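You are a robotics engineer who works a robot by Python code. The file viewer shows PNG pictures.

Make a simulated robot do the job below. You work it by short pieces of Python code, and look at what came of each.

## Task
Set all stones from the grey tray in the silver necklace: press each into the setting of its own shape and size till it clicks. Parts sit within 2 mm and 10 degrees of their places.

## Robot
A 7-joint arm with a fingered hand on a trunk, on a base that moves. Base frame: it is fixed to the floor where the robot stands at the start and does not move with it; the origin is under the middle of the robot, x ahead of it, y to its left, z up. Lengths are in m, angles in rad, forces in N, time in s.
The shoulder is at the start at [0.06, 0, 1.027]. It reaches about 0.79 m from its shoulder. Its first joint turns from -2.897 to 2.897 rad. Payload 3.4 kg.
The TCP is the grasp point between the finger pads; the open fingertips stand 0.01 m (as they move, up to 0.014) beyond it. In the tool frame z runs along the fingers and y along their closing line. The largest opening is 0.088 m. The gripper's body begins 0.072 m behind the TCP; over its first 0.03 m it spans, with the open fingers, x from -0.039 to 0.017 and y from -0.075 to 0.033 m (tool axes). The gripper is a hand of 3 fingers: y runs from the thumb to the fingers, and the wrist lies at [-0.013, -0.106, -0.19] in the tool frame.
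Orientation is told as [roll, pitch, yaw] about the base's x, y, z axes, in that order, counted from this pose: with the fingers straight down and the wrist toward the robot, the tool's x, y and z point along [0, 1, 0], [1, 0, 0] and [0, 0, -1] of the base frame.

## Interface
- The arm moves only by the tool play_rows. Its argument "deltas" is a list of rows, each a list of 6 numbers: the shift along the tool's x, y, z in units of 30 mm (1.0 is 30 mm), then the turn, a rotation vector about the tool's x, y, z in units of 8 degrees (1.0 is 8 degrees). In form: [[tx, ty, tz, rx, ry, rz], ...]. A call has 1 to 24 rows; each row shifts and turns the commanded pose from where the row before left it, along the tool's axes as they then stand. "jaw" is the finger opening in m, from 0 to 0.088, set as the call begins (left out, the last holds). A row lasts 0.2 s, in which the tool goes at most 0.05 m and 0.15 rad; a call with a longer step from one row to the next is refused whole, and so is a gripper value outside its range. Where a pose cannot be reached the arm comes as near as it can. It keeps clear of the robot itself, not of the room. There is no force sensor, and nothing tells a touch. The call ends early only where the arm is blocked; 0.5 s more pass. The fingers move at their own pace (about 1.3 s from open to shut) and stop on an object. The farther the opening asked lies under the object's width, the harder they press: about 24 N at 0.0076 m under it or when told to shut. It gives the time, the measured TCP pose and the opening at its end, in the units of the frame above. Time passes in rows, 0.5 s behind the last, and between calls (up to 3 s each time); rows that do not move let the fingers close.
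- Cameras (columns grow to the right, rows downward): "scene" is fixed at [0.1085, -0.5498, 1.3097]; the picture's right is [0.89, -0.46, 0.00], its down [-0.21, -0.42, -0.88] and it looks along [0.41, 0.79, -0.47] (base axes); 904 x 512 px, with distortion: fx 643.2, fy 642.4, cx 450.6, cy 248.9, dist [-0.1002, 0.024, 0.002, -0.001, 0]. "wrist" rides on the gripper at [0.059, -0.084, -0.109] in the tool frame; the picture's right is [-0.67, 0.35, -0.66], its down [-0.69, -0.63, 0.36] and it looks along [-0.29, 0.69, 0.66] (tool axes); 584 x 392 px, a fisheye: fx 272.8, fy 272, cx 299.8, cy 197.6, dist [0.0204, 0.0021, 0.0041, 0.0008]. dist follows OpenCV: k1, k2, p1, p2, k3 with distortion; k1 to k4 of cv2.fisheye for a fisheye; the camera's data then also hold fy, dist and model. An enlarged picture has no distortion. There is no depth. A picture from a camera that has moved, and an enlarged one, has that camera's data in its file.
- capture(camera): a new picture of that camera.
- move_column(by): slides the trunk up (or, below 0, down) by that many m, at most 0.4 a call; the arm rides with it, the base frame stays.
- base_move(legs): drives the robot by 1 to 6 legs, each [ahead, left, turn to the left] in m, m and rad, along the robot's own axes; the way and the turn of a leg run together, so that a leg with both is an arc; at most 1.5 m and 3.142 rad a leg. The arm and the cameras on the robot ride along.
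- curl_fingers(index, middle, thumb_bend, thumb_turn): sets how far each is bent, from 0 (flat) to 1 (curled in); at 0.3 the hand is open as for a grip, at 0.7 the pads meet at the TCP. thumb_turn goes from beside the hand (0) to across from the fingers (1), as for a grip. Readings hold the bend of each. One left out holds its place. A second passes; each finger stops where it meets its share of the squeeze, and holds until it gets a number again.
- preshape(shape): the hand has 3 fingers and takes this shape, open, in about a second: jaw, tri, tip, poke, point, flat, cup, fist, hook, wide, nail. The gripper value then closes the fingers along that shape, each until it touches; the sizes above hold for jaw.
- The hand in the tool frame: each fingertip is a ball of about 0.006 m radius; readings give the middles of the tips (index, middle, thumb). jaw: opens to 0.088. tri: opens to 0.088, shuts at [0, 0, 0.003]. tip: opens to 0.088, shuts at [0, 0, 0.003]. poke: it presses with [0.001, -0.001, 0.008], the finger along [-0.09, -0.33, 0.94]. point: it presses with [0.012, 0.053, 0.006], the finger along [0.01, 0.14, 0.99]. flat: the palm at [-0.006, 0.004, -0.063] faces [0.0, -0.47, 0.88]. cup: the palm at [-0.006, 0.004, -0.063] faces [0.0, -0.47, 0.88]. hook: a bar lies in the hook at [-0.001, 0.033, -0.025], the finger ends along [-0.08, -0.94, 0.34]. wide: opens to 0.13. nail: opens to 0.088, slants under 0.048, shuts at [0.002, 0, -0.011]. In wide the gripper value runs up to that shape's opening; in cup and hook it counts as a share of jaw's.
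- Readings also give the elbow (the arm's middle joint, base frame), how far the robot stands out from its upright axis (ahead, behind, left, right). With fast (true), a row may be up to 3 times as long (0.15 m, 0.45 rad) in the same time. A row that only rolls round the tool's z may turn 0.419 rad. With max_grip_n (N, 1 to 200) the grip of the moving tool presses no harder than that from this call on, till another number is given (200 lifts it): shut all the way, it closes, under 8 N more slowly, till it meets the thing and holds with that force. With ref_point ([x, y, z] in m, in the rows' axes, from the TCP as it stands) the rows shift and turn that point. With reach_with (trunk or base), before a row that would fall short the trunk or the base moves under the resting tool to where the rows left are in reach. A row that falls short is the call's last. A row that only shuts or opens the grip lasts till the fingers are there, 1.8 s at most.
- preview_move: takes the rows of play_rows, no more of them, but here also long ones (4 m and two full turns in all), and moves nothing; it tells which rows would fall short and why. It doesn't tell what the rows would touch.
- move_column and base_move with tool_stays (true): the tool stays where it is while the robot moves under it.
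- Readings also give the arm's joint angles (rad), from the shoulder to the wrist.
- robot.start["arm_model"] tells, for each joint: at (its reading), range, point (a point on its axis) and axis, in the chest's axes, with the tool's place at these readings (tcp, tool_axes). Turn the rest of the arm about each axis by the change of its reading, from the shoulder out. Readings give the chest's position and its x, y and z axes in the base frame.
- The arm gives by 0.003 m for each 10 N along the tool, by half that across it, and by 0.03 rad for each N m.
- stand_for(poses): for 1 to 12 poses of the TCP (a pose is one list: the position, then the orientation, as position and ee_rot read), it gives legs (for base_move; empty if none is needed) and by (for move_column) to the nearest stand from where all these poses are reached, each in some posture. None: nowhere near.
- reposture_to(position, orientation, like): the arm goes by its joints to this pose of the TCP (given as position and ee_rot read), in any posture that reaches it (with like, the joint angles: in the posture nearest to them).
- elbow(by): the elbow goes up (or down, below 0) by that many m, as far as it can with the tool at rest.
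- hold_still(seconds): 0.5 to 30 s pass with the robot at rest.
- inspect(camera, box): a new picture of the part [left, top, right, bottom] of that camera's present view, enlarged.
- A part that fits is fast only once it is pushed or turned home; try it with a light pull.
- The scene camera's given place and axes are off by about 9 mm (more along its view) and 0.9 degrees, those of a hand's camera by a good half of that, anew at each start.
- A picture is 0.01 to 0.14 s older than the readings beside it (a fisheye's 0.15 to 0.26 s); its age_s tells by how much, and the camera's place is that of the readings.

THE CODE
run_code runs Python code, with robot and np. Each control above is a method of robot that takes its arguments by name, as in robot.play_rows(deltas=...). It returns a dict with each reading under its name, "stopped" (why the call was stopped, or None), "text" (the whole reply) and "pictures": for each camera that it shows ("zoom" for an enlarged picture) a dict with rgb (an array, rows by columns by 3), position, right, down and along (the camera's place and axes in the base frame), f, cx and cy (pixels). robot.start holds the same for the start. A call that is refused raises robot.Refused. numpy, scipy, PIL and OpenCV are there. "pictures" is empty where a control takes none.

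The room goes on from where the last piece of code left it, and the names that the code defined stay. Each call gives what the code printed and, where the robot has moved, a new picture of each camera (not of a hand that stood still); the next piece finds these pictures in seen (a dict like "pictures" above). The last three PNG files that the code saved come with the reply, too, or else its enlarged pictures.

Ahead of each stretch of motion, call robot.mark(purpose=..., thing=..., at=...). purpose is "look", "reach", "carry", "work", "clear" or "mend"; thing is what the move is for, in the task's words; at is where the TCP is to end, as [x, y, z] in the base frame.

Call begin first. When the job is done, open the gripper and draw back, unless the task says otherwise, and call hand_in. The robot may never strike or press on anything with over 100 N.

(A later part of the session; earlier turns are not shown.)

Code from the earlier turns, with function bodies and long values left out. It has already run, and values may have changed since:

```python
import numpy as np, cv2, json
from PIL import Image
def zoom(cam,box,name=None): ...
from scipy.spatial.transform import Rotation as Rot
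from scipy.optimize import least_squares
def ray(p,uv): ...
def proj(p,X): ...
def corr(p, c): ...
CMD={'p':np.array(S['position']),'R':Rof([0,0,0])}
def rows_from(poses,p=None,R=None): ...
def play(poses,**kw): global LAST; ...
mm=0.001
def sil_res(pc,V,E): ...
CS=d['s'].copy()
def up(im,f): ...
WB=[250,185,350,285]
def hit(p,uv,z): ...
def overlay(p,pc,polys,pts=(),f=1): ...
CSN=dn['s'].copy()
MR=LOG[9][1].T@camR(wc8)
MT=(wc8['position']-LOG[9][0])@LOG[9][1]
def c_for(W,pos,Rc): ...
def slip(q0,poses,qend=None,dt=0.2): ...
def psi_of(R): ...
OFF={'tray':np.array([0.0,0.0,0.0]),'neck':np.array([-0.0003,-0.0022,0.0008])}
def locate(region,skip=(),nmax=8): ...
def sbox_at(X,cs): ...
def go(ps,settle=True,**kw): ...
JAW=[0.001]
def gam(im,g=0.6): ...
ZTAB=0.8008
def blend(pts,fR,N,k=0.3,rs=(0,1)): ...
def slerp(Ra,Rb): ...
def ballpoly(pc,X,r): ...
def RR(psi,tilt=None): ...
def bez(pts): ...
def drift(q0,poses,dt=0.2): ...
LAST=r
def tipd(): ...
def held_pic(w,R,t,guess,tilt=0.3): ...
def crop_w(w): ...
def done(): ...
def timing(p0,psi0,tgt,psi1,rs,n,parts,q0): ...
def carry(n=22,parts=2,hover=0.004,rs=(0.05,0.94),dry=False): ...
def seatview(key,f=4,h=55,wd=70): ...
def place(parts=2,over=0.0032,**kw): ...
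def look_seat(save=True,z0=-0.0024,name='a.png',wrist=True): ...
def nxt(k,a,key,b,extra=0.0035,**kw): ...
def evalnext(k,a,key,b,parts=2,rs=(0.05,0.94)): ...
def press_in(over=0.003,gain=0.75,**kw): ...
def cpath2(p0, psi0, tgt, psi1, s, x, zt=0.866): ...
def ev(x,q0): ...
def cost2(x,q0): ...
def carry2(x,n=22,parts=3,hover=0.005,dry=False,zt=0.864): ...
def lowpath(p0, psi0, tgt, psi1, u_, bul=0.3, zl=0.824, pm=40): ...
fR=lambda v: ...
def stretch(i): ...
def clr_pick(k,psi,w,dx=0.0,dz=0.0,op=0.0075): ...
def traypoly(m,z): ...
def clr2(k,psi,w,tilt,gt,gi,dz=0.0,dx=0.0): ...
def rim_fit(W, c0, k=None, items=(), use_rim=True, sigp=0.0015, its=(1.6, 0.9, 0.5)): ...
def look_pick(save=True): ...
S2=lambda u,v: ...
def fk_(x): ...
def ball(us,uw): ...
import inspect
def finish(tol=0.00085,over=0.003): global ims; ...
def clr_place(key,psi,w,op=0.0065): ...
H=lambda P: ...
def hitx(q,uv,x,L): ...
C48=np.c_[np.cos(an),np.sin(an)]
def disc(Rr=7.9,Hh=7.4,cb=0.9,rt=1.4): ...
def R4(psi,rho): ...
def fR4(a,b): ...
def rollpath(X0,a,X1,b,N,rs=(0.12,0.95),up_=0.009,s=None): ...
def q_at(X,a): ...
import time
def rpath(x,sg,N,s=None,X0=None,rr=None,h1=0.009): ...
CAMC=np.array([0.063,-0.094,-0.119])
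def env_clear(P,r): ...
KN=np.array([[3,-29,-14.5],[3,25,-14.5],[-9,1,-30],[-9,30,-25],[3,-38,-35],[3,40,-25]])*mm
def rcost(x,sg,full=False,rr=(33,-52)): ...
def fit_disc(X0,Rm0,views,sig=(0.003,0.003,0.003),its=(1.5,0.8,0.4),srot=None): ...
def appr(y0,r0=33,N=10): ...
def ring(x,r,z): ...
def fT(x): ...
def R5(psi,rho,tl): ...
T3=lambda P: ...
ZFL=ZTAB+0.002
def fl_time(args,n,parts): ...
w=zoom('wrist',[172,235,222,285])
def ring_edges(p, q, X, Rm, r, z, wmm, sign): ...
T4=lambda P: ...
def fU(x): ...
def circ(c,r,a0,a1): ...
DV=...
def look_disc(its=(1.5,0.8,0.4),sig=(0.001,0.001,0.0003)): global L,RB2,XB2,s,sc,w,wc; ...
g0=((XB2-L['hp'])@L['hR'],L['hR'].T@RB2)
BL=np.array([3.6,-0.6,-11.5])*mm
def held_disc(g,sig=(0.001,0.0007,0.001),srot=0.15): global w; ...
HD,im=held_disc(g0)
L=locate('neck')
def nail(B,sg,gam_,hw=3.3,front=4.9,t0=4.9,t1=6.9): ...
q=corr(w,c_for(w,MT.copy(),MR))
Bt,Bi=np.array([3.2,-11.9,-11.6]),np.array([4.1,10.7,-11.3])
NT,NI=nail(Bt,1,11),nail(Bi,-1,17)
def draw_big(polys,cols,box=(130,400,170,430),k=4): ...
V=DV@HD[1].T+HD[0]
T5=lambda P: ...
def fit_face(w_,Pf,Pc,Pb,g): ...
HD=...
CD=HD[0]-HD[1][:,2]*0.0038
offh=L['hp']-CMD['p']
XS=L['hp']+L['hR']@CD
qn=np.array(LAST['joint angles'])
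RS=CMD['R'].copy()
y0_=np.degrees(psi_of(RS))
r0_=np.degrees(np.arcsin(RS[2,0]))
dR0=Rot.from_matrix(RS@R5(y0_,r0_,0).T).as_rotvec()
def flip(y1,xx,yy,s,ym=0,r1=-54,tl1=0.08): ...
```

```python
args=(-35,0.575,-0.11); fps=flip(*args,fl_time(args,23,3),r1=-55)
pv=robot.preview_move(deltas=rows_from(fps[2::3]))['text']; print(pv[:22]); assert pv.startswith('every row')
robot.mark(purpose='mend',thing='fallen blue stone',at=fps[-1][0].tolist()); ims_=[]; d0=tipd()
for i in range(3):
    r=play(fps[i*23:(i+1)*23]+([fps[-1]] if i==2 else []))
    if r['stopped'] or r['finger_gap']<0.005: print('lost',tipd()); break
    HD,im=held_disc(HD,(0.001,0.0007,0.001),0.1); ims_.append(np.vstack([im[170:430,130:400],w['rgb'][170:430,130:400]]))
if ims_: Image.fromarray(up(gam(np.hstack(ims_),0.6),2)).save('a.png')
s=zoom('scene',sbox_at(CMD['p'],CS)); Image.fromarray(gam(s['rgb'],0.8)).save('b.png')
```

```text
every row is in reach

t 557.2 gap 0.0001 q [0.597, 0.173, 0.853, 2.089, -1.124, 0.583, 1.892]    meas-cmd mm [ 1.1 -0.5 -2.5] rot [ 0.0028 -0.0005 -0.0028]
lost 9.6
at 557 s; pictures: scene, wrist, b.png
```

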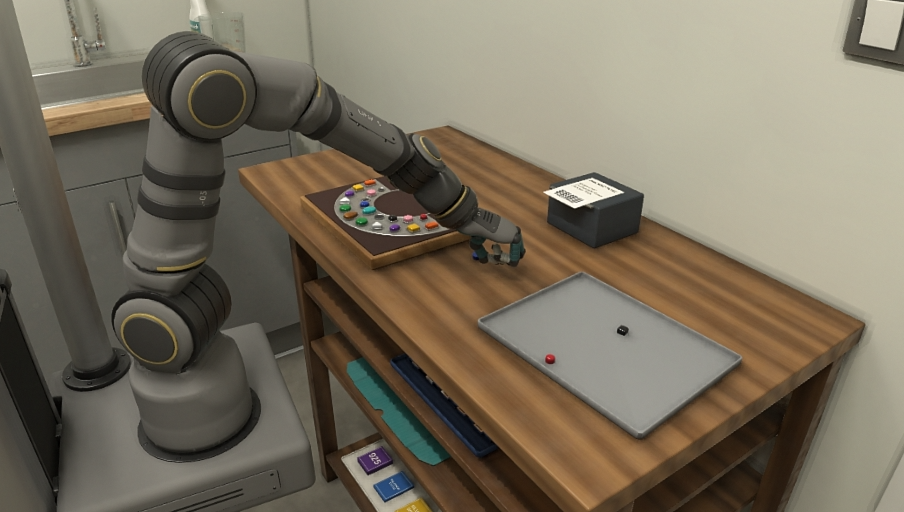

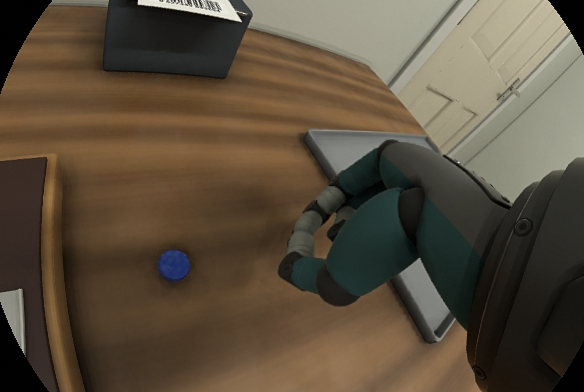

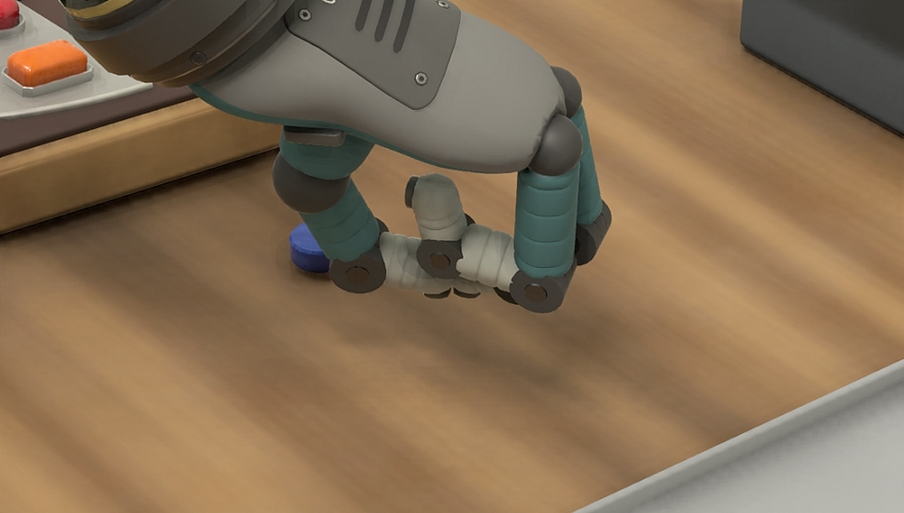

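```python
prof=[(7.35,0),(7.93,0.62),(7.93,6.0),(7.63,6.85),(6.75,7.45)]
PG=np.array([(-r,3.8-z) for r,z in prof]+[(0,3.8-8.35)]+[(r,3.8-z) for r,z in prof[::-1]])*mm   # counter-clockwise, back on top
def sim2(W,muf,mut,th0,T=4.0,dt=0.002,kx=1500.,kz=2500.,soft=0.003,rb=0.00573,trace=False):
    # W: (n,k,2) way-points of the finger ball, relative to the middle of the stone; +x is the side pressed down
    n=len(W); m=0.004; I=m*20.7e-6; mb=0.03; th=-th0.copy(); ar=np.arange(n)
    def poly(th): c,s=np.cos(th)[:,None],np.sin(th)[:,None]; return c*PG[:,0]-s*PG[:,1],s*PG[:,0]+c*PG[:,1]
    px,pz=poly(th); x=np.zeros(n); z=-pz.min(1); vx=np.zeros(n); vz=np.zeros(n); om=np.zeros(n); B=W[:,0].copy(); VB_=np.zeros((n,2)); Fm=np.zeros(n); lam=np.zeros((4,2,n)); tr=[]
    K=np.array([kx,kz]); D=2*np.sqrt(K*mb); me=mb+dt*D+dt*dt*K; NS=int((T+0.5)/dt); k=W.shape[1]-1
    for it in range(NS):
        u=min(it*dt/T,1)*k; i=min(int(u),k-1); C=W[:,i]+(W[:,i+1]-W[:,i])*(u-i)
        VB_=(mb*VB_+dt*K*(C-B))/me; vz=vz-9.81*dt; px,pz=poly(th)
        o=np.argsort(pz,1)[:,:2]; cs=[]
        for j in (0,1): cs.append((px[ar,o[:,j]],pz[ar,o[:,j]],np.zeros(n),np.ones(n),z+pz[ar,o[:,j]],mut,0))
        ex,ez=np.roll(px,-1,1)-px,np.roll(pz,-1,1)-pz; bx,bz=(B[:,0]-x)[:,None],(B[:,1]-z)[:,None]
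        t=np.clip(((bx-px)*ex+(bz-pz)*ez)/(ex*ex+ez*ez),0,1); qx,qz=px+t*ex,pz+t*ez; d=np.hypot(qx-bx,qz-bz); j=d.argmin(1); qx,qz,d=qx[ar,j],qz[ar,j],d[ar,j]
        cs.append((qx,qz,(qx-bx[:,0])/d,(qz-bz[:,0])/d,d-rb,muf,1)); lam[:]=0
        for rep in range(10):
            for ci,(rx,rz,nx,nz,g,mu,isb) in enumerate(cs):
                for a,(dx,dz) in enumerate(((nx,nz),(-nz,nx))):
                    c=rx*dz-rz*dx; v=vx*dx+vz*dz+om*c; wi=1/m+c*c/I
                    if isb: v=v-VB_[:,0]*dx-VB_[:,1]*dz; wi=wi+dx*dx/me[0]+dz*dz/me[1]
                    l0=lam[ci,a]
                    if a==0: Rr=0.004/dt; l=np.maximum(l0-(v+np.where(g>0,g/dt,g/0.02)+Rr*l0)/(wi+Rr),0)
                    else: Rr=soft/dt; l=np.clip(l0-(v+Rr*l0)/(wi+Rr),-mu*lam[ci,0],mu*lam[ci,0])
                    dl=l-l0; lam[ci,a]=l; vx=vx+dl*dx/m; vz=vz+dl*dz/m; om=om+dl*c/I
                    if isb: VB_=VB_-np.c_[dl*dx/me[0],dl*dz/me[1]]
        x=x+vx*dt; z=z+vz*dt; th=th+om*dt; B=B+VB_*dt; lo=B[:,1]<rb; B[lo,1]=rb; VB_[lo,1]=np.maximum(VB_[lo,1],0); Fm=np.maximum(Fm,lam[2,0]/dt)
        if trace and it%int(0.25/dt)==0: tr.append(np.c_[-np.degrees(th),x*1000,lam[2,0]/dt,B*1000])
    return (-np.degrees(th),x*1000,Fm)+((np.array(tr),) if trace else ())
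# nominal path: stone rolls without sliding, contact radius r on the back
def nominal(r0,r1,rb=5.73):
    ths=np.radians(np.linspace(7.6,82,40)); out=[]; x=0; prev=None
    for i,t in enumerate(ths):
        c,s=np.cos(-t),np.sin(-t); P=PG@np.array([[c,s],[-s,c]])*1000; z=-P[:,1].min()
        if prev is not None: x+=(z+prev)/2*(ths[1]-ths[0])
        prev=z; r=r0+(r1-r0)*i/39; out.append(np.array([r,3.8+rb])@np.array([[c,s],[-s,c]])+[x,z])
    return np.array(out)
for r0,r1 in [(6.5,3.5),(6.5,0),(5,2)]: print(r0,r1,nominal(r0,r1)[::5].round(1).tolist())
t0=time.time(); N_=nominal(6.5,3.5)[::5]; cases=[(a,b) for a in (0.4,0.7,1.0,1.3) for b in (0.3,0.6,1.0)]
W=np.array([np.vstack([N_[0]+[0,0.5],N_[1:]-[0,0.4]]) for c in cases])*mm
res=sim2(W,np.array([c[0] for c in cases]),np.array([c[1] for c in cases]),np.full(len(cases),np.radians(7.6)),T=3.0); print(time.time()-t0)
for c,a,b,f_ in zip(cases,*res): print(c,round(a),round(b,1),round(f_,2))
```

```text
6.5 3.5 [[7.7, 13.1], [9.5, 12.8], [11.2, 12.2], [12.9, 11.5], [14.4, 10.7], [15.9, 9.7], [17.2, 8.5], [18.4, 7.1]]
6.5 0 [[7.7, 13.1], [9.1, 12.9], [10.4, 12.6], [11.8, 12.3], [13.2, 12.0], [14.6, 11.5], [16.1, 10.9], [17.5, 10.2]]
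5 2 [[6.2, 13.3], [8.1, 13.2], [9.9, 12.9], [11.7, 12.4], [13.4, 11.8], [15.0, 10.9], [16.6, 9.8], [18.0, 8.6]]
2.059776782989502
(0.4, 0.3) 8 -0.8 0.06
(0.4, 0.6) 8 -0.7 0.06
(0.4, 1.0) 8 -0.7 0.06
(0.7, 0.3) 8 -0.9 0.06
(0.7, 0.6) 8 -0.7 0.05
(0.7, 1.0) 8 -0.7 0.05
(1.0, 0.3) 8 -0.9 0.06
(1.0, 0.6) 8 -1.0 0.05
(1.0, 1.0) 8 -1.0 0.05
(1.3, 0.3) 8 -0.9 0.06
(1.3, 0.6) 8 -1.0 0.05
(1.3, 1.0) 8 -1.0 0.05
at 557 s; pictures: none, as the robot has not moved
```

```python
rng=np.random.default_rng(1)
def mkW(x):
    x0,d0,z1,z2,z3,z4,xe=x.T; n=len(x); zc=14.2-0.133*x0
    xs=np.c_[x0,x0,x0+(xe-x0)*0.25,x0+(xe-x0)*0.5,x0+(xe-x0)*0.75,xe]; zs=np.c_[zc+1.2,zc-d0,z1,z2,z3,z4]
    return np.stack([xs,zs],2)
CS_=np.array([(a,b) for a in (0.5,0.8,1.2) for b in (0.35,0.6,1.0)]*2)
def score(X):
    n,c=len(X),len(CS_); W=np.repeat(mkW(X),c,0)+rng.uniform(-0.6,0.6,(n*c,1,2)); cs=np.tile(CS_,(n,1))
    th,x,F=sim2(W*mm,cs[:,0],cs[:,1],np.radians(rng.choice([7.6,7.6,0.5],n*c)),T=3.0,dt=0.003,soft=rng.choice([0.0005,0.003],n*c))
    ok=((abs(th-90)<14)|(abs(th-180)<10))&(abs(x)<30); return ok.reshape(n,c),th.reshape(n,c),F.reshape(n,c),x.reshape(n,c)
mu_=np.array([5.5,0.9,12,11,9.5,7.5,17.5]); sd_=np.array([1.2,0.4,0.7,1.0,1.3,1.3,1.5]); t0=time.time()
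while time.time()-t0<35:
    X=mu_+sd_*rng.standard_normal((60,7)); ok,th,F,xx=score(X); sc_=ok.mean(1)-0.01*F.max(1); el=X[np.argsort(-sc_)[:10]]
    mu_=el.mean(0); sd_=0.5*sd_+0.6*el.std(0); print(round(time.time()-t0),ok.mean().round(2),ok.mean(1).max().round(2),mu_.round(2))
ok,th,F,xx=score(np.tile(mu_,(12,1))); print(ok.mean()); 
for i in range(9): print(CS_[i],ok[:,[i,i+9]].mean().round(2),th[:6,i].round(),F[:,i].max().round(1),xx[:6,i].round())
```

```text
3 0.0 0.11 [ 6.38  0.71 11.83 11.18  9.16  7.53 17.35]
6 0.0 0.06 [ 7.57  0.46 12.12 10.95  8.91  7.18 16.69]
9 0.0 0.06 [ 9.81  0.23 11.98 11.21  8.56  6.67 17.15]
12 0.0 0.06 [11.21 -0.07 11.96 11.01  8.55  6.19 17.31]
15 0.0 0.0 [12.54  0.01 11.91 10.71  8.54  6.69 17.63]
18 0.0 0.0 [13.31  0.23 12.36 11.04  7.26  7.77 18.32]
21 0.0 0.0 [13.47  0.18 12.46 10.42  8.4   7.46 18.02]
25 0.0 0.0 [13.6   0.12 11.98 10.87  6.95  7.79 18.83]
28 0.0 0.0 [13.68  0.12 11.79 11.51  7.27  6.68 18.74]
31 0.0 0.0 [13.55  0.16 12.13 11.99  7.81  6.98 18.17]
34 0.0 0.0 [13.65  0.22 11.67 11.93  7.95  6.39 18.51]
37 0.0 0.0 [13.41  0.17 11.36 13.06  7.93  7.33 18.95]
0.0
[0.5  0.35] 0.0 [8. 8. 8. 8. 8. 8.] 0.0 [1. 1. 0. 0. 0. 0.]
[0.5 0.6] 0.0 [8. 8. 8. 8. 8. 8.] 0.0 [0. 0. 1. 1. 1. 0.]
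[0.5 1. ] 0.0 [8. 8. 8. 8. 8. 8.] 0.0 [0. 0. 0. 1. 0. 0.]
[0.8  0.35] 0.0 [8. 8. 8. 8. 8. 8.] 0.0 [0. 1. 1. 1. 1. 1.]
[0.8 0.6] 0.0 [8. 8. 8. 8. 8. 8.] 0.0 [0. 1. 0. 1. 1. 0.]
[0.8 1. ] 0.0 [8. 8. 8. 8. 8. 8.] 0.0 [1. 1. 1. 1. 1. 0.]
[1.2  0.35] 0.0 [8. 8. 8. 8. 8. 8.] 0.0 [1. 1. 0. 1. 0. 0.]
[1.2 0.6] 0.0 [8. 8. 8. 8. 8. 8.] 0.0 [1. 0. 0. 0. 0. 0.]
[1.2 1. ] 0.0 [8. 8. 8. 8. 8. 8.] 0.0 [1. 0. 0. 0. 0. 1.]
at 557 s; pictures: none, as the robot has not moved
```

```python
X=np.array([[6.0,1.0,11.9,11.2,10.0,8.0,17.5],[5.0,1.2,12.0,11.6,11.0,10.0,17.0],[6.8,0.8,12.0,11.0,9.3,7.0,17.5],[4.0,1.0,12.4,12.2,11.8,11.0,17.0]])
for mf,mt in [(1.0,0.6),(1.3,1.0)]:
    th,x,F,tr=sim2(mkW(X)*mm,np.full(4,mf),np.full(4,mt),np.full(4,np.radians(7.6)),T=3.0,dt=0.001,soft=0.0005,trace=True)
    for i in range(4): print(mf,mt,i,'th',tr[:,i,0].round().astype(int).tolist(),'F',tr[:,i,2].round(1).tolist(),'x',tr[:,i,1].round().astype(int).tolist())
```

```text
1.0 0.6 0 th [8, 8, 13, 49, 8, 8, 8, 8, 8, 8, 8, 8, 8, 8] F [0.0, 0.0, 0.4, 0.6, 0.0, 0.0, 0.0, 0.0, 0.0, 0.0, 0.0, 0.0, 0.0, 0.0] x [0, 0, 0, -1, -7, -7, -7, -7, -7, -7, -7, -7, -7, -7]
1.0 0.6 1 th [8, 8, 14, 50, 8, 8, 8, 8, 8, 8, 8, 8, 8, 8] F [0.0, 0.0, 0.6, 0.6, 0.0, 0.0, 0.0, 0.0, 0.0, 0.0, 0.0, 0.0, 0.0, 0.0] x [0, 0, 0, -2, -8, -8, -8, -8, -8, -8, -8, -8, -8, -8]
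1.0 0.6 2 th [8, 8, 11, 40, -5, 8, 8, 8, 8, 8, 8, 8, 8, 8] F [0.0, 0.0, 0.2, 0.4, 0.0, 0.0, 0.0, 0.0, 0.0, 0.0, 0.0, 0.0, 0.0, 0.0] x [0, 0, 0, -1, -7, -6, -6, -6, -6, -6, -6, -6, -6, -6]
1.0 0.6 3 th [8, 8, 10, 35, -12, 8, 8, 8, 8, 8, 8, 8, 8, 8] F [0.0, 0.0, 0.5, 1.0, 0.0, 0.0, 0.0, 0.0, 0.0, 0.0, 0.0, 0.0, 0.0, 0.0] x [0, 0, 0, -1, -9, -8, -8, -8, -8, -8, -8, -8, -8, -8]
1.3 1.0 0 th [8, 8, 13, 52, 71, 71, 71, 71, 71, 71, 71, 71, 71, 71] F [0.0, 0.0, 0.4, 0.8, 0.0, 0.0, 0.0, 0.0, 0.0, 0.0, 0.0, 0.0, 0.0, 0.0] x [0, 0, 0, -1, -1, -1, -1, -1, -1, -1, -1, -1, -1, -1]
1.3 1.0 1 th [8, 8, 14, 59, 71, 71, 71, 71, 71, 71, 71, 71, 71, 71] F [0.0, 0.0, 0.6, 1.2, 0.0, 0.0, 0.0, 0.0, 0.0, 0.0, 0.0, 0.0, 0.0, 0.0] x [0, 0, 0, -2, -2, -2, -2, -2, -2, -2, -2, -2, -2, -2]
1.3 1.0 2 th [8, 8, 11, 40, 64, 71, 71, 71, 71, 71, 71, 71, 71, 71] F [0.0, 0.0, 0.2, 0.4, 0.1, 0.0, 0.0, 0.0, 0.0, 0.0, 0.0, 0.0, 0.0, 0.0] x [0, 0, 0, -1, 0, 1, 1, 1, 1, 1, 1, 1, 1, 1]
1.3 1.0 3 th [8, 8, 10, 38, 69, 71, 71, 71, 71, 71, 71, 71, 71, 71] F [0.0, 0.0, 0.5, 1.4, 0.2, 0.0, 0.0, 0.0, 0.0, 0.0, 0.0, 0.0, 0.0, 0.0] x [0, 0, 0, -1, -2, -2, -2, -2, -2, -2, -2, -2, -2, -2]
at 557 s; pictures: none, as the robot has not moved
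```

```python
def mkW(x):
    x0,x1,x2,x3,x4,ze=x.T; zc=14.2-0.133*x0
    xs=np.c_[x0,x0,x0+x1,x0+x1+x2,x0+x1+x2+x3,x0+x1+x2+x3+x4]; f=np.array([0.0,0.2,0.45,0.72,1]); zs=np.c_[zc+1.0,zc[:,None]+(ze-zc)[:,None]*f]
    return np.stack([xs,zs],2)
def score(X,err=0.6):
    n,c=len(X),len(CS_); W=np.repeat(mkW(X),c,0)+rng.uniform(-err,err,(n*c,1,2)); cs=np.tile(CS_,(n,1))
    th,x,F=sim2(W*mm,cs[:,0],cs[:,1],np.radians(rng.choice([7.6,7.6,0.5],n*c)),T=2.5,dt=0.002,soft=rng.choice([0.0005,0.003],n*c))
    ok=(((th>65)&(th<115))|(abs(th-180)<10))&(abs(x)<40); return ok.reshape(n,c),th.reshape(n,c),F.reshape(n,c),x.reshape(n,c)
mu_=np.array([5.0,0.5,1,1,1,7.5]); sd_=np.array([1.5,1.0,1.2,1.2,1.5,1.2]); t0=time.time()
while time.time()-t0<38:
    X=mu_+sd_*rng.standard_normal((60,6)); X[:,5]=np.maximum(X[:,5],5.8); ok,th,F,xx=score(X); sc_=ok.mean(1)-0.003*F.max(1); el=X[np.argsort(-sc_)[:10]]
    mu_=el.mean(0); sd_=0.5*sd_+0.55*el.std(0); print(round(time.time()-t0),ok.mean().round(2),ok.mean(1).max().round(2),mu_.round(2))
ok,th,F,xx=score(np.tile(mu_,(12,1))); print(ok.mean()); 
for i in range(9): print(CS_[i],ok[:,[i,i+9]].mean().round(2),th[:6,i].round(),F[:,i].max().round(1),xx[:6,i].round())
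```

```text
4 0.25 0.33 [6.47 0.32 0.32 1.35 0.77 6.93]
8 0.32 0.44 [ 7.05  0.38 -0.12  1.05  1.28  7.13]
12 0.29 0.44 [ 7.62  0.25 -0.48  1.43  0.02  7.02]
16 0.27 0.39 [ 8.39  0.44 -0.03  1.03  0.81  6.72]
20 0.24 0.44 [ 8.9  -0.01 -0.33  0.06  0.56  6.19]
24 0.27 0.56 [ 9.11 -0.56 -1.11 -0.65  1.01  6.26]
28 0.32 0.67 [ 9.56 -0.97 -1.71 -0.79  0.79  6.28]
32 0.4 0.67 [10.13 -1.39 -1.94 -0.98  0.86  6.23]
36 0.47 0.67 [10.59 -1.81 -2.22 -1.47 -0.18  6.43]
40 0.53 0.67 [10.79 -2.01 -2.1  -1.07  0.44  6.26]
0.5972222222222222
[0.5  0.35] 0.0 [ 8.  8.  8.  8. -8.  8.] 0.1 [ -8.  -8.  -8.  -8. -10.  -8.]
[0.5 0.6] 0.0 [-8.  8.  8.  8. -8.  8.] 0.1 [-10.  -8.  -8.  -7.  -9.  -8.]
[0.5 1. ] 0.0 [8. 8. 8. 8. 8. 8.] 0.1 [-8. -8. -8. -8. -8. -8.]
[0.8  0.35] 0.75 [71. -8. 71. 71. 75. 71.] 0.1 [ -5. -15.  -4.  -5.  -5.  -5.]
[0.8 0.6] 0.79 [90.  8. 85. 71. 71. 71.] 0.1 [-3. -8. -3. -5. -5. -5.]
[0.8 1. ] 0.83 [90. 71. 71. 75. 78. 71.] 0.1 [-3. -4. -4. -4. -4. -5.]
[1.2  0.35] 1.0 [90. 90. 90. 90. 90. 90.] 0.1 [-3. -3. -4. -3. -3. -3.]
[1.2 0.6] 1.0 [90. 90. 90. 90. 90. 90.] 0.1 [-3. -3. -3. -3. -3. -4.]
[1.2 1. ] 1.0 [90. 90. 90. 90. 90. 90.] 0.1 [-3. -3. -3. -4. -4. -3.]
at 557 s; pictures: none, as the robot has not moved
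```

```python
def mkW(x):
    z=np.array([14.3,12.6,11.0,9.4,7.8,6.3]); n=len(x); return np.stack([x,np.tile(z,(n,1))],2)
CS_=np.array([(a,b) for a in (0.65,0.85,1.2) for b in (0.35,0.6,1.0)]*2)
def score(X,err=0.7):
    n,c=len(X),len(CS_); W=np.repeat(mkW(X),c,0)+rng.uniform(-err,err,(n*c,1,2)); cs=np.tile(CS_,(n,1))
    th,x,F=sim2(W*mm,cs[:,0],cs[:,1],np.radians(rng.choice([7.6,-7.6,0.5],n*c)),T=2.2,dt=0.002,soft=rng.choice([0.0005,0.003],n*c))
    ok=0.6*((th>65)&(th<115))+0.4*((th>80)&(th<115))+(abs(th-180)<10); return ok.reshape(n,c),th.reshape(n,c),F.reshape(n,c),x.reshape(n,c)
mu_=np.array([10.5,10.5,8.5,6.5,5.2,5.0]); sd_=np.full(6,1.5); t0=time.time()
while time.time()-t0<42:
    X=mu_+sd_*(0.7*np.cumsum(rng.standard_normal((60,6)),1)/1.5+0.5*rng.standard_normal((60,6))); ok,th,F,xx=score(X); sc_=ok.mean(1)-0.003*F.max(1); el=X[np.argsort(-sc_)[:10]]
    mu_=el.mean(0); sd_*=0.92; print(round(time.time()-t0),ok.mean().round(2),ok.mean(1).max().round(2),mu_.round(2))
ok,th,F,xx=score(np.tile(mu_,(12,1))); print(ok.mean())
for i in range(9): print(CS_[i],ok[:,[i,i+9]].mean().round(2),th[:6,i].round(),F[:,i].max().round(1),xx[:6,i].round())
w=zoom('wrist',[150,240,200,290]); s=zoom('scene',[450,237,510,277]); Image.fromarray(np.hstack([gam(s['rgb'],0.7),gam(w['rgb'],0.6)[35:548]])).save('a.png')
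```

```text
4 0.44 0.77 [ 9.58 10.58  8.28  6.04  4.63  4.22]
7 0.57 0.82 [ 9.04 10.62  7.58  5.34  3.84  2.97]
11 0.6 0.9 [ 9.02 10.6   7.6   5.09  3.56  2.46]
14 0.64 0.86 [ 9.59 10.61  7.25  4.97  3.48  2.4 ]
18 0.6 0.94 [ 9.45 10.5   7.15  4.52  2.97  1.68]
22 0.68 0.83 [ 9.37 10.53  7.16  4.39  3.05  1.45]
25 0.68 0.89 [ 9.5  10.76  7.31  4.84  3.38  1.8 ]
29 0.71 0.83 [ 9.41 11.02  7.41  4.58  3.34  1.94]
32 0.69 0.84 [ 9.29 10.77  6.73  4.53  3.36  1.87]
36 0.72 0.92 [ 9.22 10.69  6.64  4.28  3.14  1.53]
40 0.72 0.9 [ 9.14 10.73  6.64  4.2   2.84  0.82]
44 0.74 0.94 [ 9.04 10.85  6.87  4.45  2.88  0.62]
0.7759259259259259
[0.65 0.35] 0.49 [-8. 79. -8. 79. 81. 83.] 0.2 [-15.  -9. -14.  -9.  -9.  -9.]
[0.65 0.6 ] 0.32 [ 4. 90. 85.  7. 83. 71.] 0.2 [-13.  -9.  -9. -14.  -9. -10.]
[0.65 1.  ] 0.44 [90. 78.  4. 80. 80.  8.] 0.3 [ -8.  -9. -13.  -9.  -9. -13.]
[0.85 0.35] 0.83 [-8. 85. 90. 90. 89. 90.] 0.2 [-15.  -9.  -9.  -9.  -8.  -9.]
[0.85 0.6 ] 0.96 [90. 90. 90. 85. 90. 90.] 0.4 [ -9.  -9.  -8.  -9. -10.  -9.]
[0.85 1.  ] 0.96 [90. 87. 89. 87. 88. 90.] 0.4 [-9. -8. -9. -9. -9. -9.]
[1.2  0.35] 1.0 [90. 90. 90. 90. 90. 90.] 0.3 [-9. -9. -9. -9. -9. -9.]
[1.2 0.6] 0.98 [90. 90. 90. 90. 90. 80.] 0.3 [-8. -9. -9. -9. -9. -9.]
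[1.2 1. ] 1.0 [90. 90. 90. 90. 90. 90.] 0.2 [-8. -9. -9. -9. -9. -8.]
at 557 s; pictures: a.png
```

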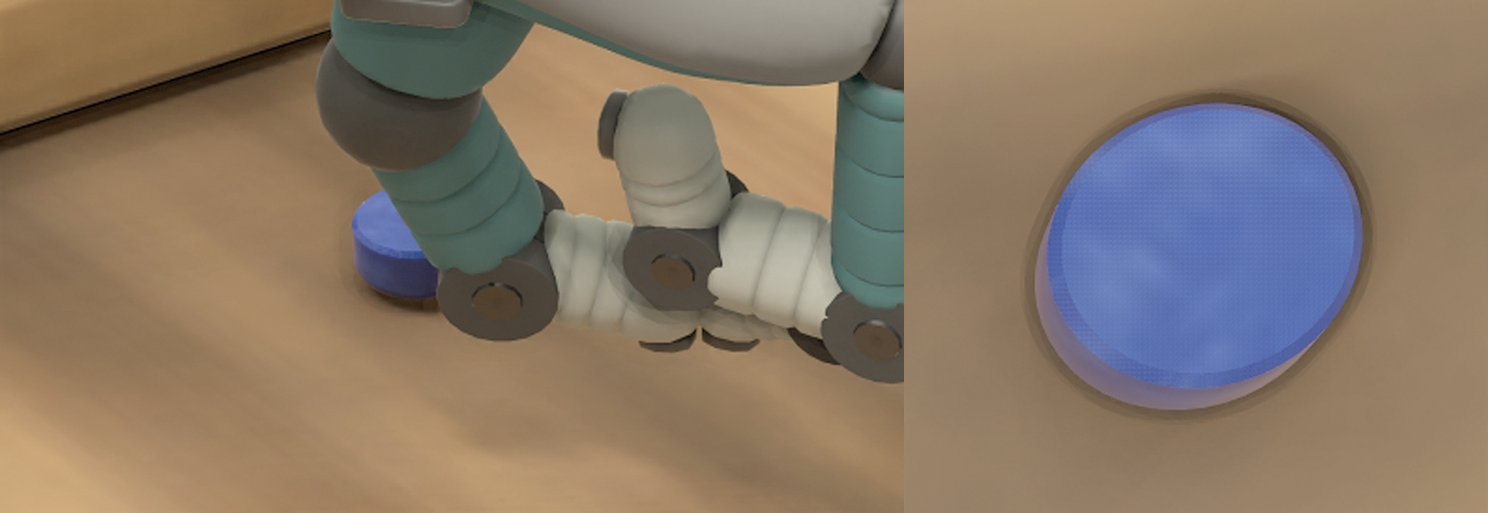

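```python
sc=corr(s,CSN); OFF['neck']=np.array([-0.0007,0.0,-0.0025]); L=locate('neck'); wc=corr(w,L['c'])
g=hit(sc,(413,221),ZTAB+0.0085); g2=hit(wc,(303,272),ZTAB+0.0085); print(g,g2)
X_,Rw,c_,ED,V=fit_disc(g2,np.eye(3),[(w,wc)],(0.003,0.003,0.001),its=(2,1,0.5,0.3),srot=0.2); print(X_,Rw[:,2],c_)
XBK,RBK,c_,ED,V=fit_disc(g,Rw,[(s,sc)],(0.003,0.003,0.00002),its=(1.5,0.8,0.4),srot=0.02); print(XBK,RBK[:,2],c_,len(ED[0][0]))
PS=np.radians(-15); EV=np.array([np.cos(PS),np.sin(PS),0]); RK=RR(PS,0.12); IB=np.array([0.006,0.046,0.003]); offh=np.array([-0.0007,0.0,-0.002])
CM=XBK-RBK[:,2]*0.0038; tg=np.r_[CM[:2],ZTAB+0.026]+EV*0.0103-RK@IB-offh; p0=CMD['p'].copy(); qn=np.array(LAST['joint angles'])
aps=blend([p0,p0+[0,0.004,0.02],tg+[0,-0.01,0.014],tg],slerp(CMD['R'],RK),9,rs=(0.0,0.95))
PT_=np.array([[0.005,0.046,0.004],[0,-0.047,0.003],[0,-0.03,0.006],[0.004,0.03,0.006]])
print([round(env_clear(p+offh+PT_@R.T,0.0065).min()*1000) for p,R in aps],slip(qn,[(CMD['p'],CMD['R'])]+aps)[1][-1].round(2))
pv=robot.preview_move(deltas=rows_from(aps))['text']; assert pv.startswith('every row'),pv
robot.mark(purpose='mend',thing='fallen blue stone',at=(tg-[0,0,0.013]).tolist())
go(aps,jaw=0.08); JAW[0]=0.08; OFF['neck']=offh.copy(); print(LAST['fingertips'])
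s=zoom('scene',[450,228,510,268]); Image.fromarray(gam(s['rgb'],0.7)).save('a.png')
```

```text
no landmarks
   locate neck [] cost 0 hand-CMD [-0.7 -0.  -2.5] rot [-0. -0.  0.]
[0.543  0.2284 0.8093] [0.544  0.2291 0.8093]
[0.544  0.2289 0.8084] [-0.2943  0.0924  0.9513] 5.366131585016049
[0.5434 0.2307 0.8093] [-0.2929  0.0891  0.952 ] 1.7024943168144273 22
[8, 14, 21, 26, 27, 27, 24, 20, 18] [ 0.62  0.2   1.05  1.95 -0.73  0.78  1.1 ]
t 559.9 gap 0.0794 q [0.66, 0.234, 1.1, 1.943, -0.756, 0.787, 1.112]    meas-cmd mm [ 1.5  0.8 -0.6] rot [0.006  0.001  0.0038]
[[-0.0006, 0.0454, 0.0032], [-0.0068, -0.0025, -0.0396], [0.0002, -0.0454, 0.0019]]
at 560 s; pictures: scene, wrist, a.png
```

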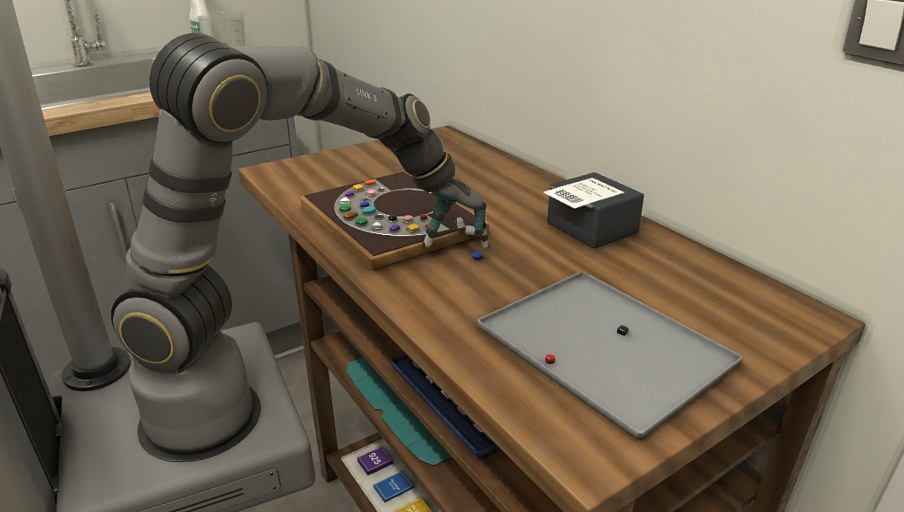

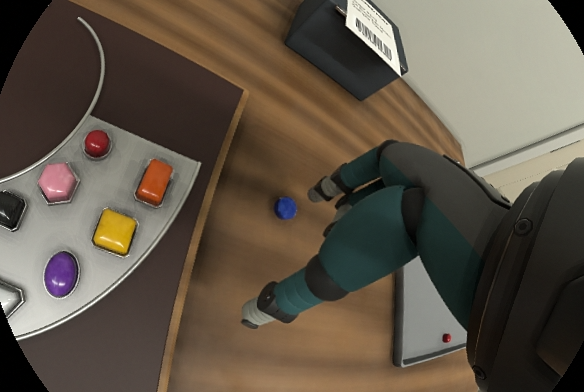

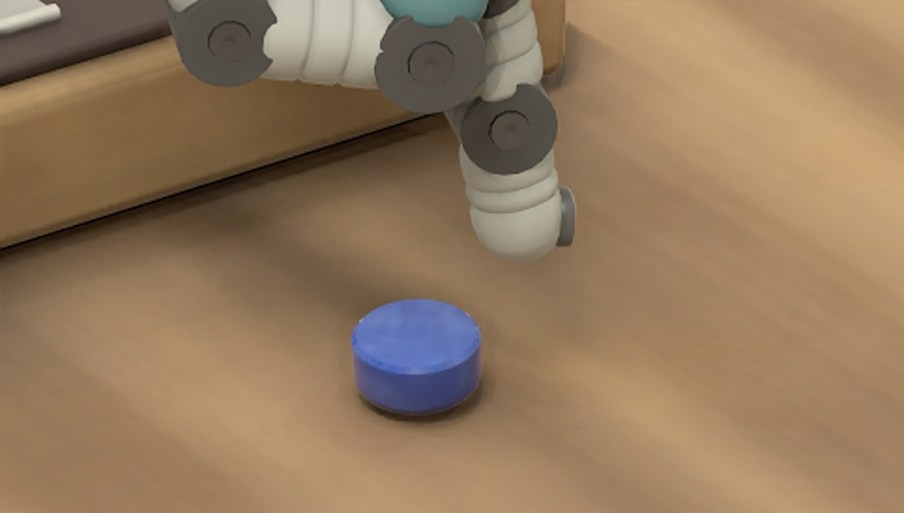

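```python
L=locate('neck'); sc=corr(s,CSN); w=zoom('wrist',[270,170,340,240]); wc=corr(w,L['c'])
best=[]
for n0 in [(0,0),(0.12,0),(-0.12,0),(0,0.12),(0,-0.12)]:
    X_,R_,c_,ED,V=fit_disc(np.r_[XBK[:2],ZTAB+0.0085],Rot.from_rotvec([n0[0],n0[1],0]).as_matrix(),[(w,wc),(s,sc)],(0.003,0.003,0.002),its=(2,1,0.5,0.3),srot=0.2); best.append((c_,X_,R_,ED,V))
c_,XBK,RBK,ED,V=min(best,key=lambda b:b[0]); print(XBK,RBK[:,2].round(3),round(c_,1),(XBK[2]-ZTAB)*1000)
Bg=L['hp']+L['hR']@np.array([0.001,0.046,0.004]); print(proj(sc,Bg),proj(wc,Bg))
Image.fromarray(gam(np.hstack([overlay(s,sc,[V[:48],ballpoly(sc,Bg,0.00573)],[ED[1][0]])[100:450,300:650].repeat(2,0).repeat(2,1),np.pad(overlay(w,wc,[V[:48],ballpoly(wc,Bg,0.00573)],[ED[0][0]]),((0,116),(0,0),(0,0)))]),0.7)).save('a.png')
```

```text
locate neck [('orangeR', 46), ('yellowR', 43), ('redR', 34), ('purpleR', 37), ('pinkR', 40)] cost 10 hand-CMD [-1.4 -1.1 -0.3] rot [-1.  1.  2.]
[0.5437 0.2289 0.8096] [-0.078 -0.045  0.996] 2.2 8.848011719858828
[[508.4625 213.5921]] [[369.9896 211.3127]]
at 560 s; pictures: a.png
```

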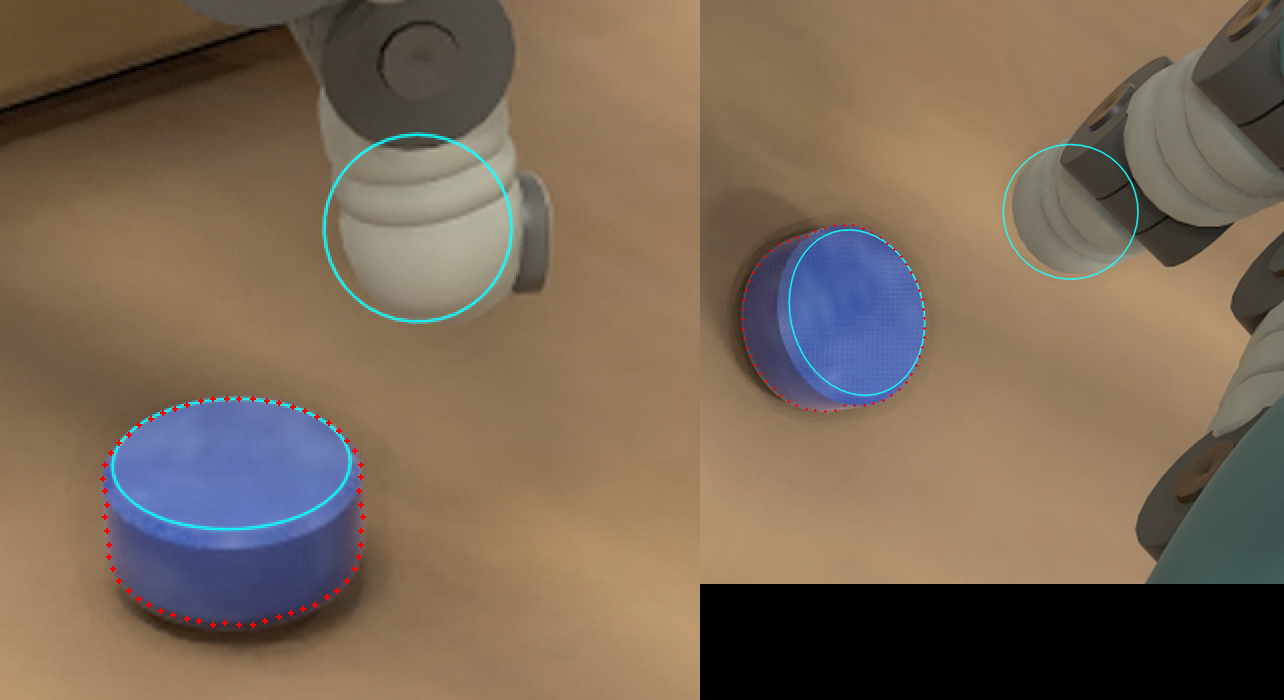

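```python
def tri2(a,b):
    (o1,d1),(o2,d2)=a,b; t=np.linalg.lstsq(np.c_[d1,-d2],o2-o1,rcond=None)[0]; p1,p2=o1+d1*t[0],o2+d2*t[1]; return (p1+p2)/2,np.linalg.norm(p1-p2)
Bw,e_=tri2(ray(sc,(515.5,214.5)),ray(wc,(376,208))); IB=(Bw-L['hp'])@L['hR']; print((IB*1000).round(2),e_)
CM=XBK-RBK[:,2]*0.0038; ZT=XBK[2]-0.0084; NV=np.array([-EV[1],EV[0],0]); O0=np.r_[CM[:2],ZT]
def rel(P): return np.array([(P-O0)@EV,(P-O0)@NV,(P-O0)[2]])*1000
def at(a,b,c): return O0+(EV*a+NV*b+[0,0,c])*mm
def look_roll(V=None):
    global L,s,w,sc,wc,Bw
    L=locate('neck'); Bw=L['hp']+L['hR']@IB; s=zoom('scene',[455,238,500,268]); w=zoom('wrist',[275,165,345,235]); sc,wc=corr(s,CSN),corr(w,L['c']); print('   ball',rel(Bw).round(2))
    Image.fromarray(gam(np.hstack([overlay(s,sc,[ballpoly(sc,Bw,0.00573)],[]),overlay(w,wc,[ballpoly(wc,Bw,0.00573)],[])[35:548]]),0.7)).save('a.png')
print(rel(Bw).round(2)); err=at(10.3,0,15.0)-Bw; p0=CMD['p'].copy(); R=CMD['R']; OFF['neck']=L['hp']-p0
go([(p0+err*[0.6,0.6,0.35],R),(p0+err*[0.95,0.95,0.75],R),(p0+err,R)]); look_roll()
```

```text
[ 0.66 46.8   3.94] 9.69267155904844e-06
[10.81 -5.1  26.2 ]
t 561.4 gap 0.0794 q [0.606, 0.267, 1.068, 1.951, -0.815, 0.78, 1.175]    meas-cmd mm [-0.2 -0.5 -1.8] rot [0.006  0.001  0.0038]
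   locate neck [('orangeR', 30), ('yellowR', 42), ('redR', 33), ('purpleR', 38), ('pinkR', 31)] cost 10 hand-CMD [-1.9 -0.7 -0.7] rot [-0.  1.  2.]
   ball [ 9.73  0.3  14.59]
at 561 s; pictures: scene, wrist, a.png
```

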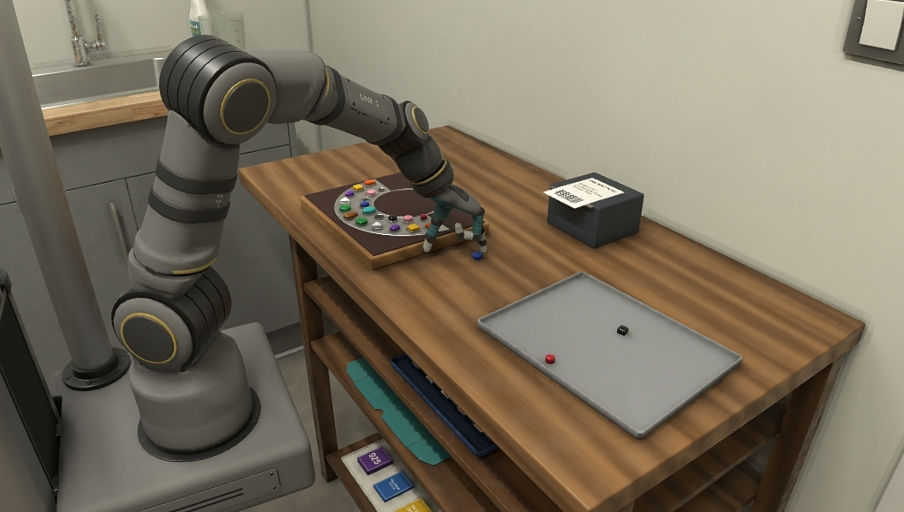

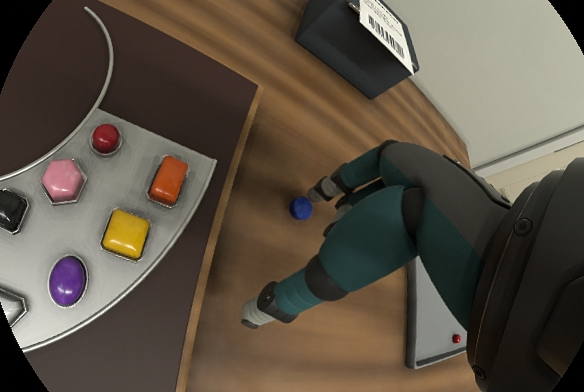

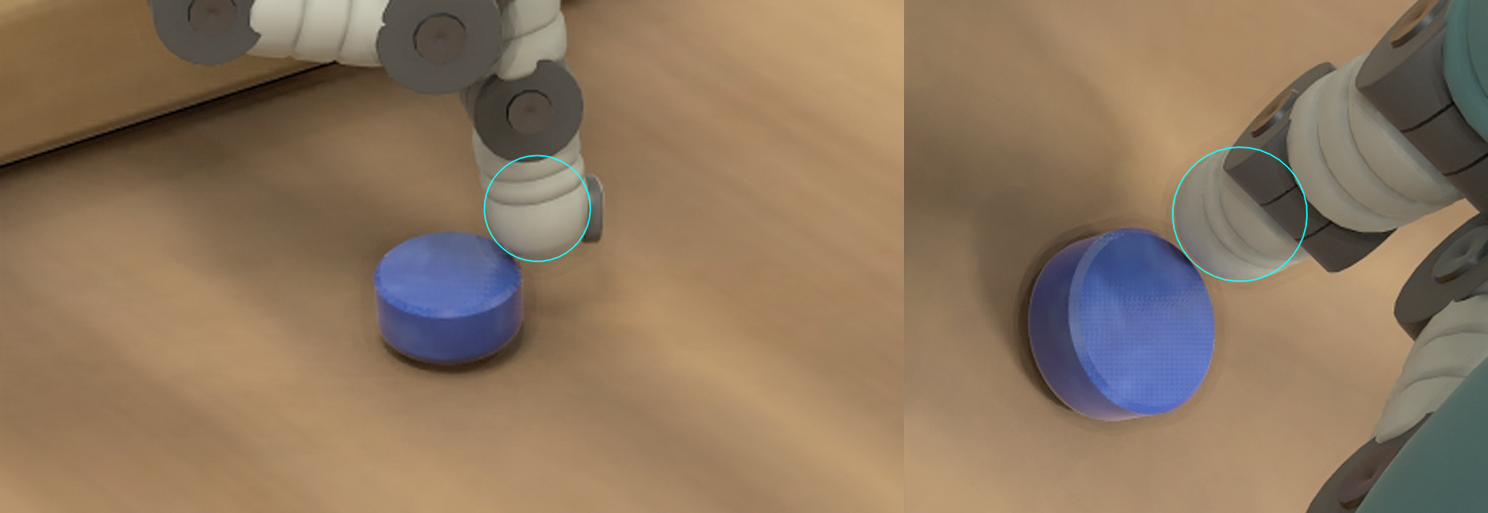

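```python
def stroke(pts):
    off=Bw-CMD['p']; R=CMD['R']; ps=[(at(*p)-off,R) for p in pts]; robot.mark(purpose='mend',thing='fallen blue stone',at=ps[-1][0].tolist()); go(ps); look_roll()
stroke([(10.0,0.1,13.9),(10.1,0,13.1),(9.7,0,12.3),(8.5,0,11.6),(7.2,0,11.0),(6.1,0,10.3),(5.2,0,9.7)])
```

```text
t 563.7 gap 0.0794 q [0.602, 0.26, 1.063, 1.97, -0.82, 0.766, 1.192]    meas-cmd mm [ 1.8  0.  -1.4] rot [0.006  0.001  0.0038]
   locate neck [('orangeR', 30), ('yellowR', 42), ('redR', 34), ('purpleR', 39), ('pinkR', 31)] cost 10 hand-CMD [-1.2 -0.5 -0.4] rot [-0.  1.  1.]
   ball [5.77 0.31 9.98]
at 564 s; pictures: scene, wrist, a.png
```

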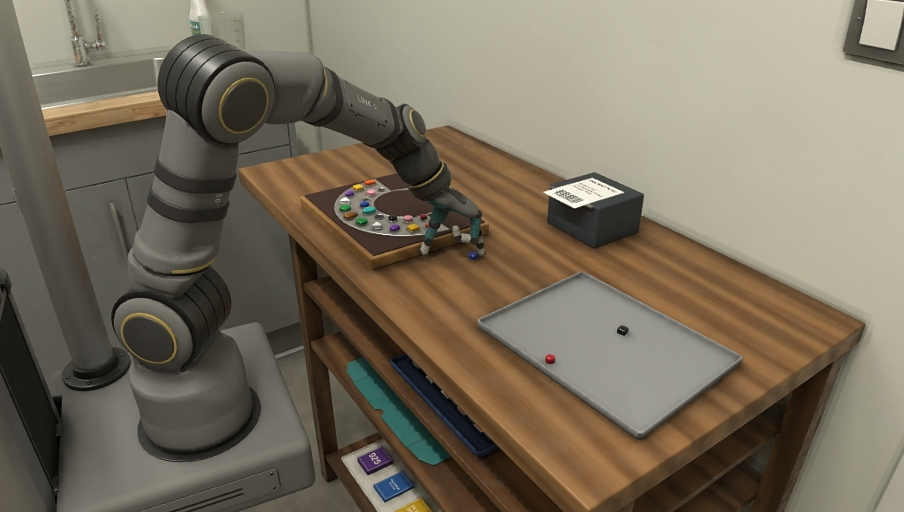

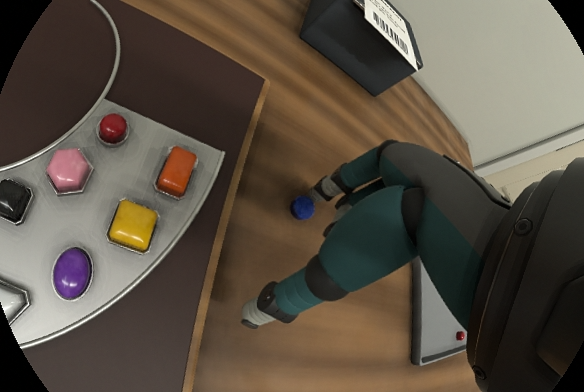

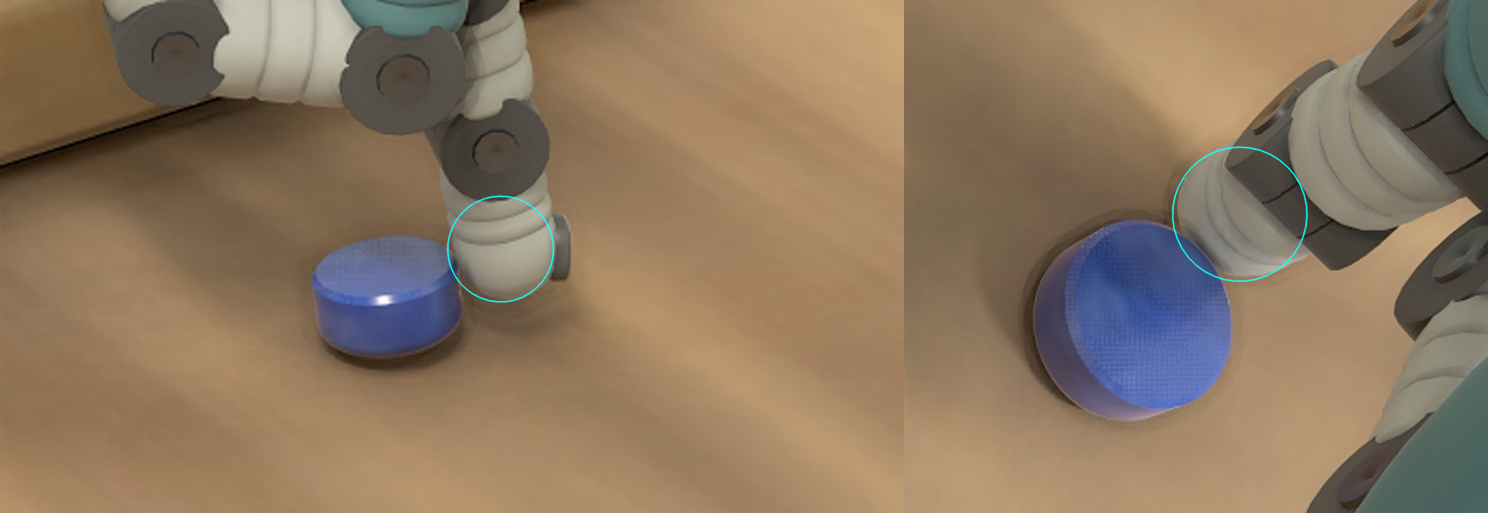

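```python
src=inspect.getsource(sim2).replace('def sim2(W,muf,mut,th0,','def sim3(W,muf,mut,th0,xw,muw,').replace("        ex,ez=np.roll","        ow=np.argsort(px,1)[:,:2]\n        for j in (0,1): cs.append((px[ar,ow[:,j]],pz[ar,ow[:,j]],np.ones(n),np.zeros(n),x+px[ar,ow[:,j]]-xw,muw,0))\n        ex,ez=np.roll").replace('np.zeros((4,2,n))','np.zeros((5,2,n))').replace('lam[2,0]','lam[4,0]')
exec(src)
cases=[(a,b,c) for a in (0.2,0.35,0.5,0.7,1.0) for b in (0.25,0.6) for c in (0.0005,0.01,0.1)]; n=len(cases); C_=np.array(cases)
W=np.tile(np.array([(9.73,14.6),(10.0,14.0),(10.2,13.2),(9.9,12.5),(8.8,11.8),(7.6,11.2),(6.6,10.5),(5.77,9.98)])[None],(n,1,1))*mm
th,x,F=sim2(W,C_[:,0],C_[:,1],np.full(n,np.radians(-3.6)),T=1.4,dt=0.001,soft=C_[:,2])
for i in range(0,n,3): print(cases[i][:2],th[i:i+3].round(),x[i:i+3].round(1))
X_,R_,c_,ED,V=fit_disc(XBK-EV*0.0075,Rot.from_rotvec(-NV*0.1).as_matrix(),[(w,wc),(s,sc)],(0.003,0.003,0.001),its=(2,1,0.5,0.3),srot=0.2); XBK,RBK=X_,R_; print('now',rel(X_-R_[:,2]*0.0038).round(1),np.degrees(R_[:,2]@EV).round(1),c_,X_)
```

```text
(0.2, 0.25) [8. 8. 8.] [-7.1 -7.1 -7.1]
(0.2, 0.6) [8. 8. 8.] [-7.1 -7.1 -7.1]
(0.35, 0.25) [8. 8. 8.] [-7.1 -7.1 -7.1]
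(0.35, 0.6) [8. 8. 8.] [-7.1 -7.1 -7.1]
(0.5, 0.25) [8. 8. 8.] [-7.1 -7.1 -7.1]
(0.5, 0.6) [8. 8. 8.] [-7.1 -7.1 -7.1]
(0.7, 0.25) [-8. -8.  8.] [-10.5 -10.1  -7.1]
(0.7, 0.6) [ 8. -8.  8.] [ -9.5 -10.6  -7.1]
(1.0, 0.25) [-8. -8.  8.] [-10.5 -10.1  -7.1]
(1.0, 0.6) [ 8. -8.  8.] [ -9.5 -10.6  -7.1]
now [-6.6  1.4  4.8] -5.5 3.8076314632642045 [0.5377 0.2326 0.8098]
at 564 s; pictures: none, as the robot has not moved
```

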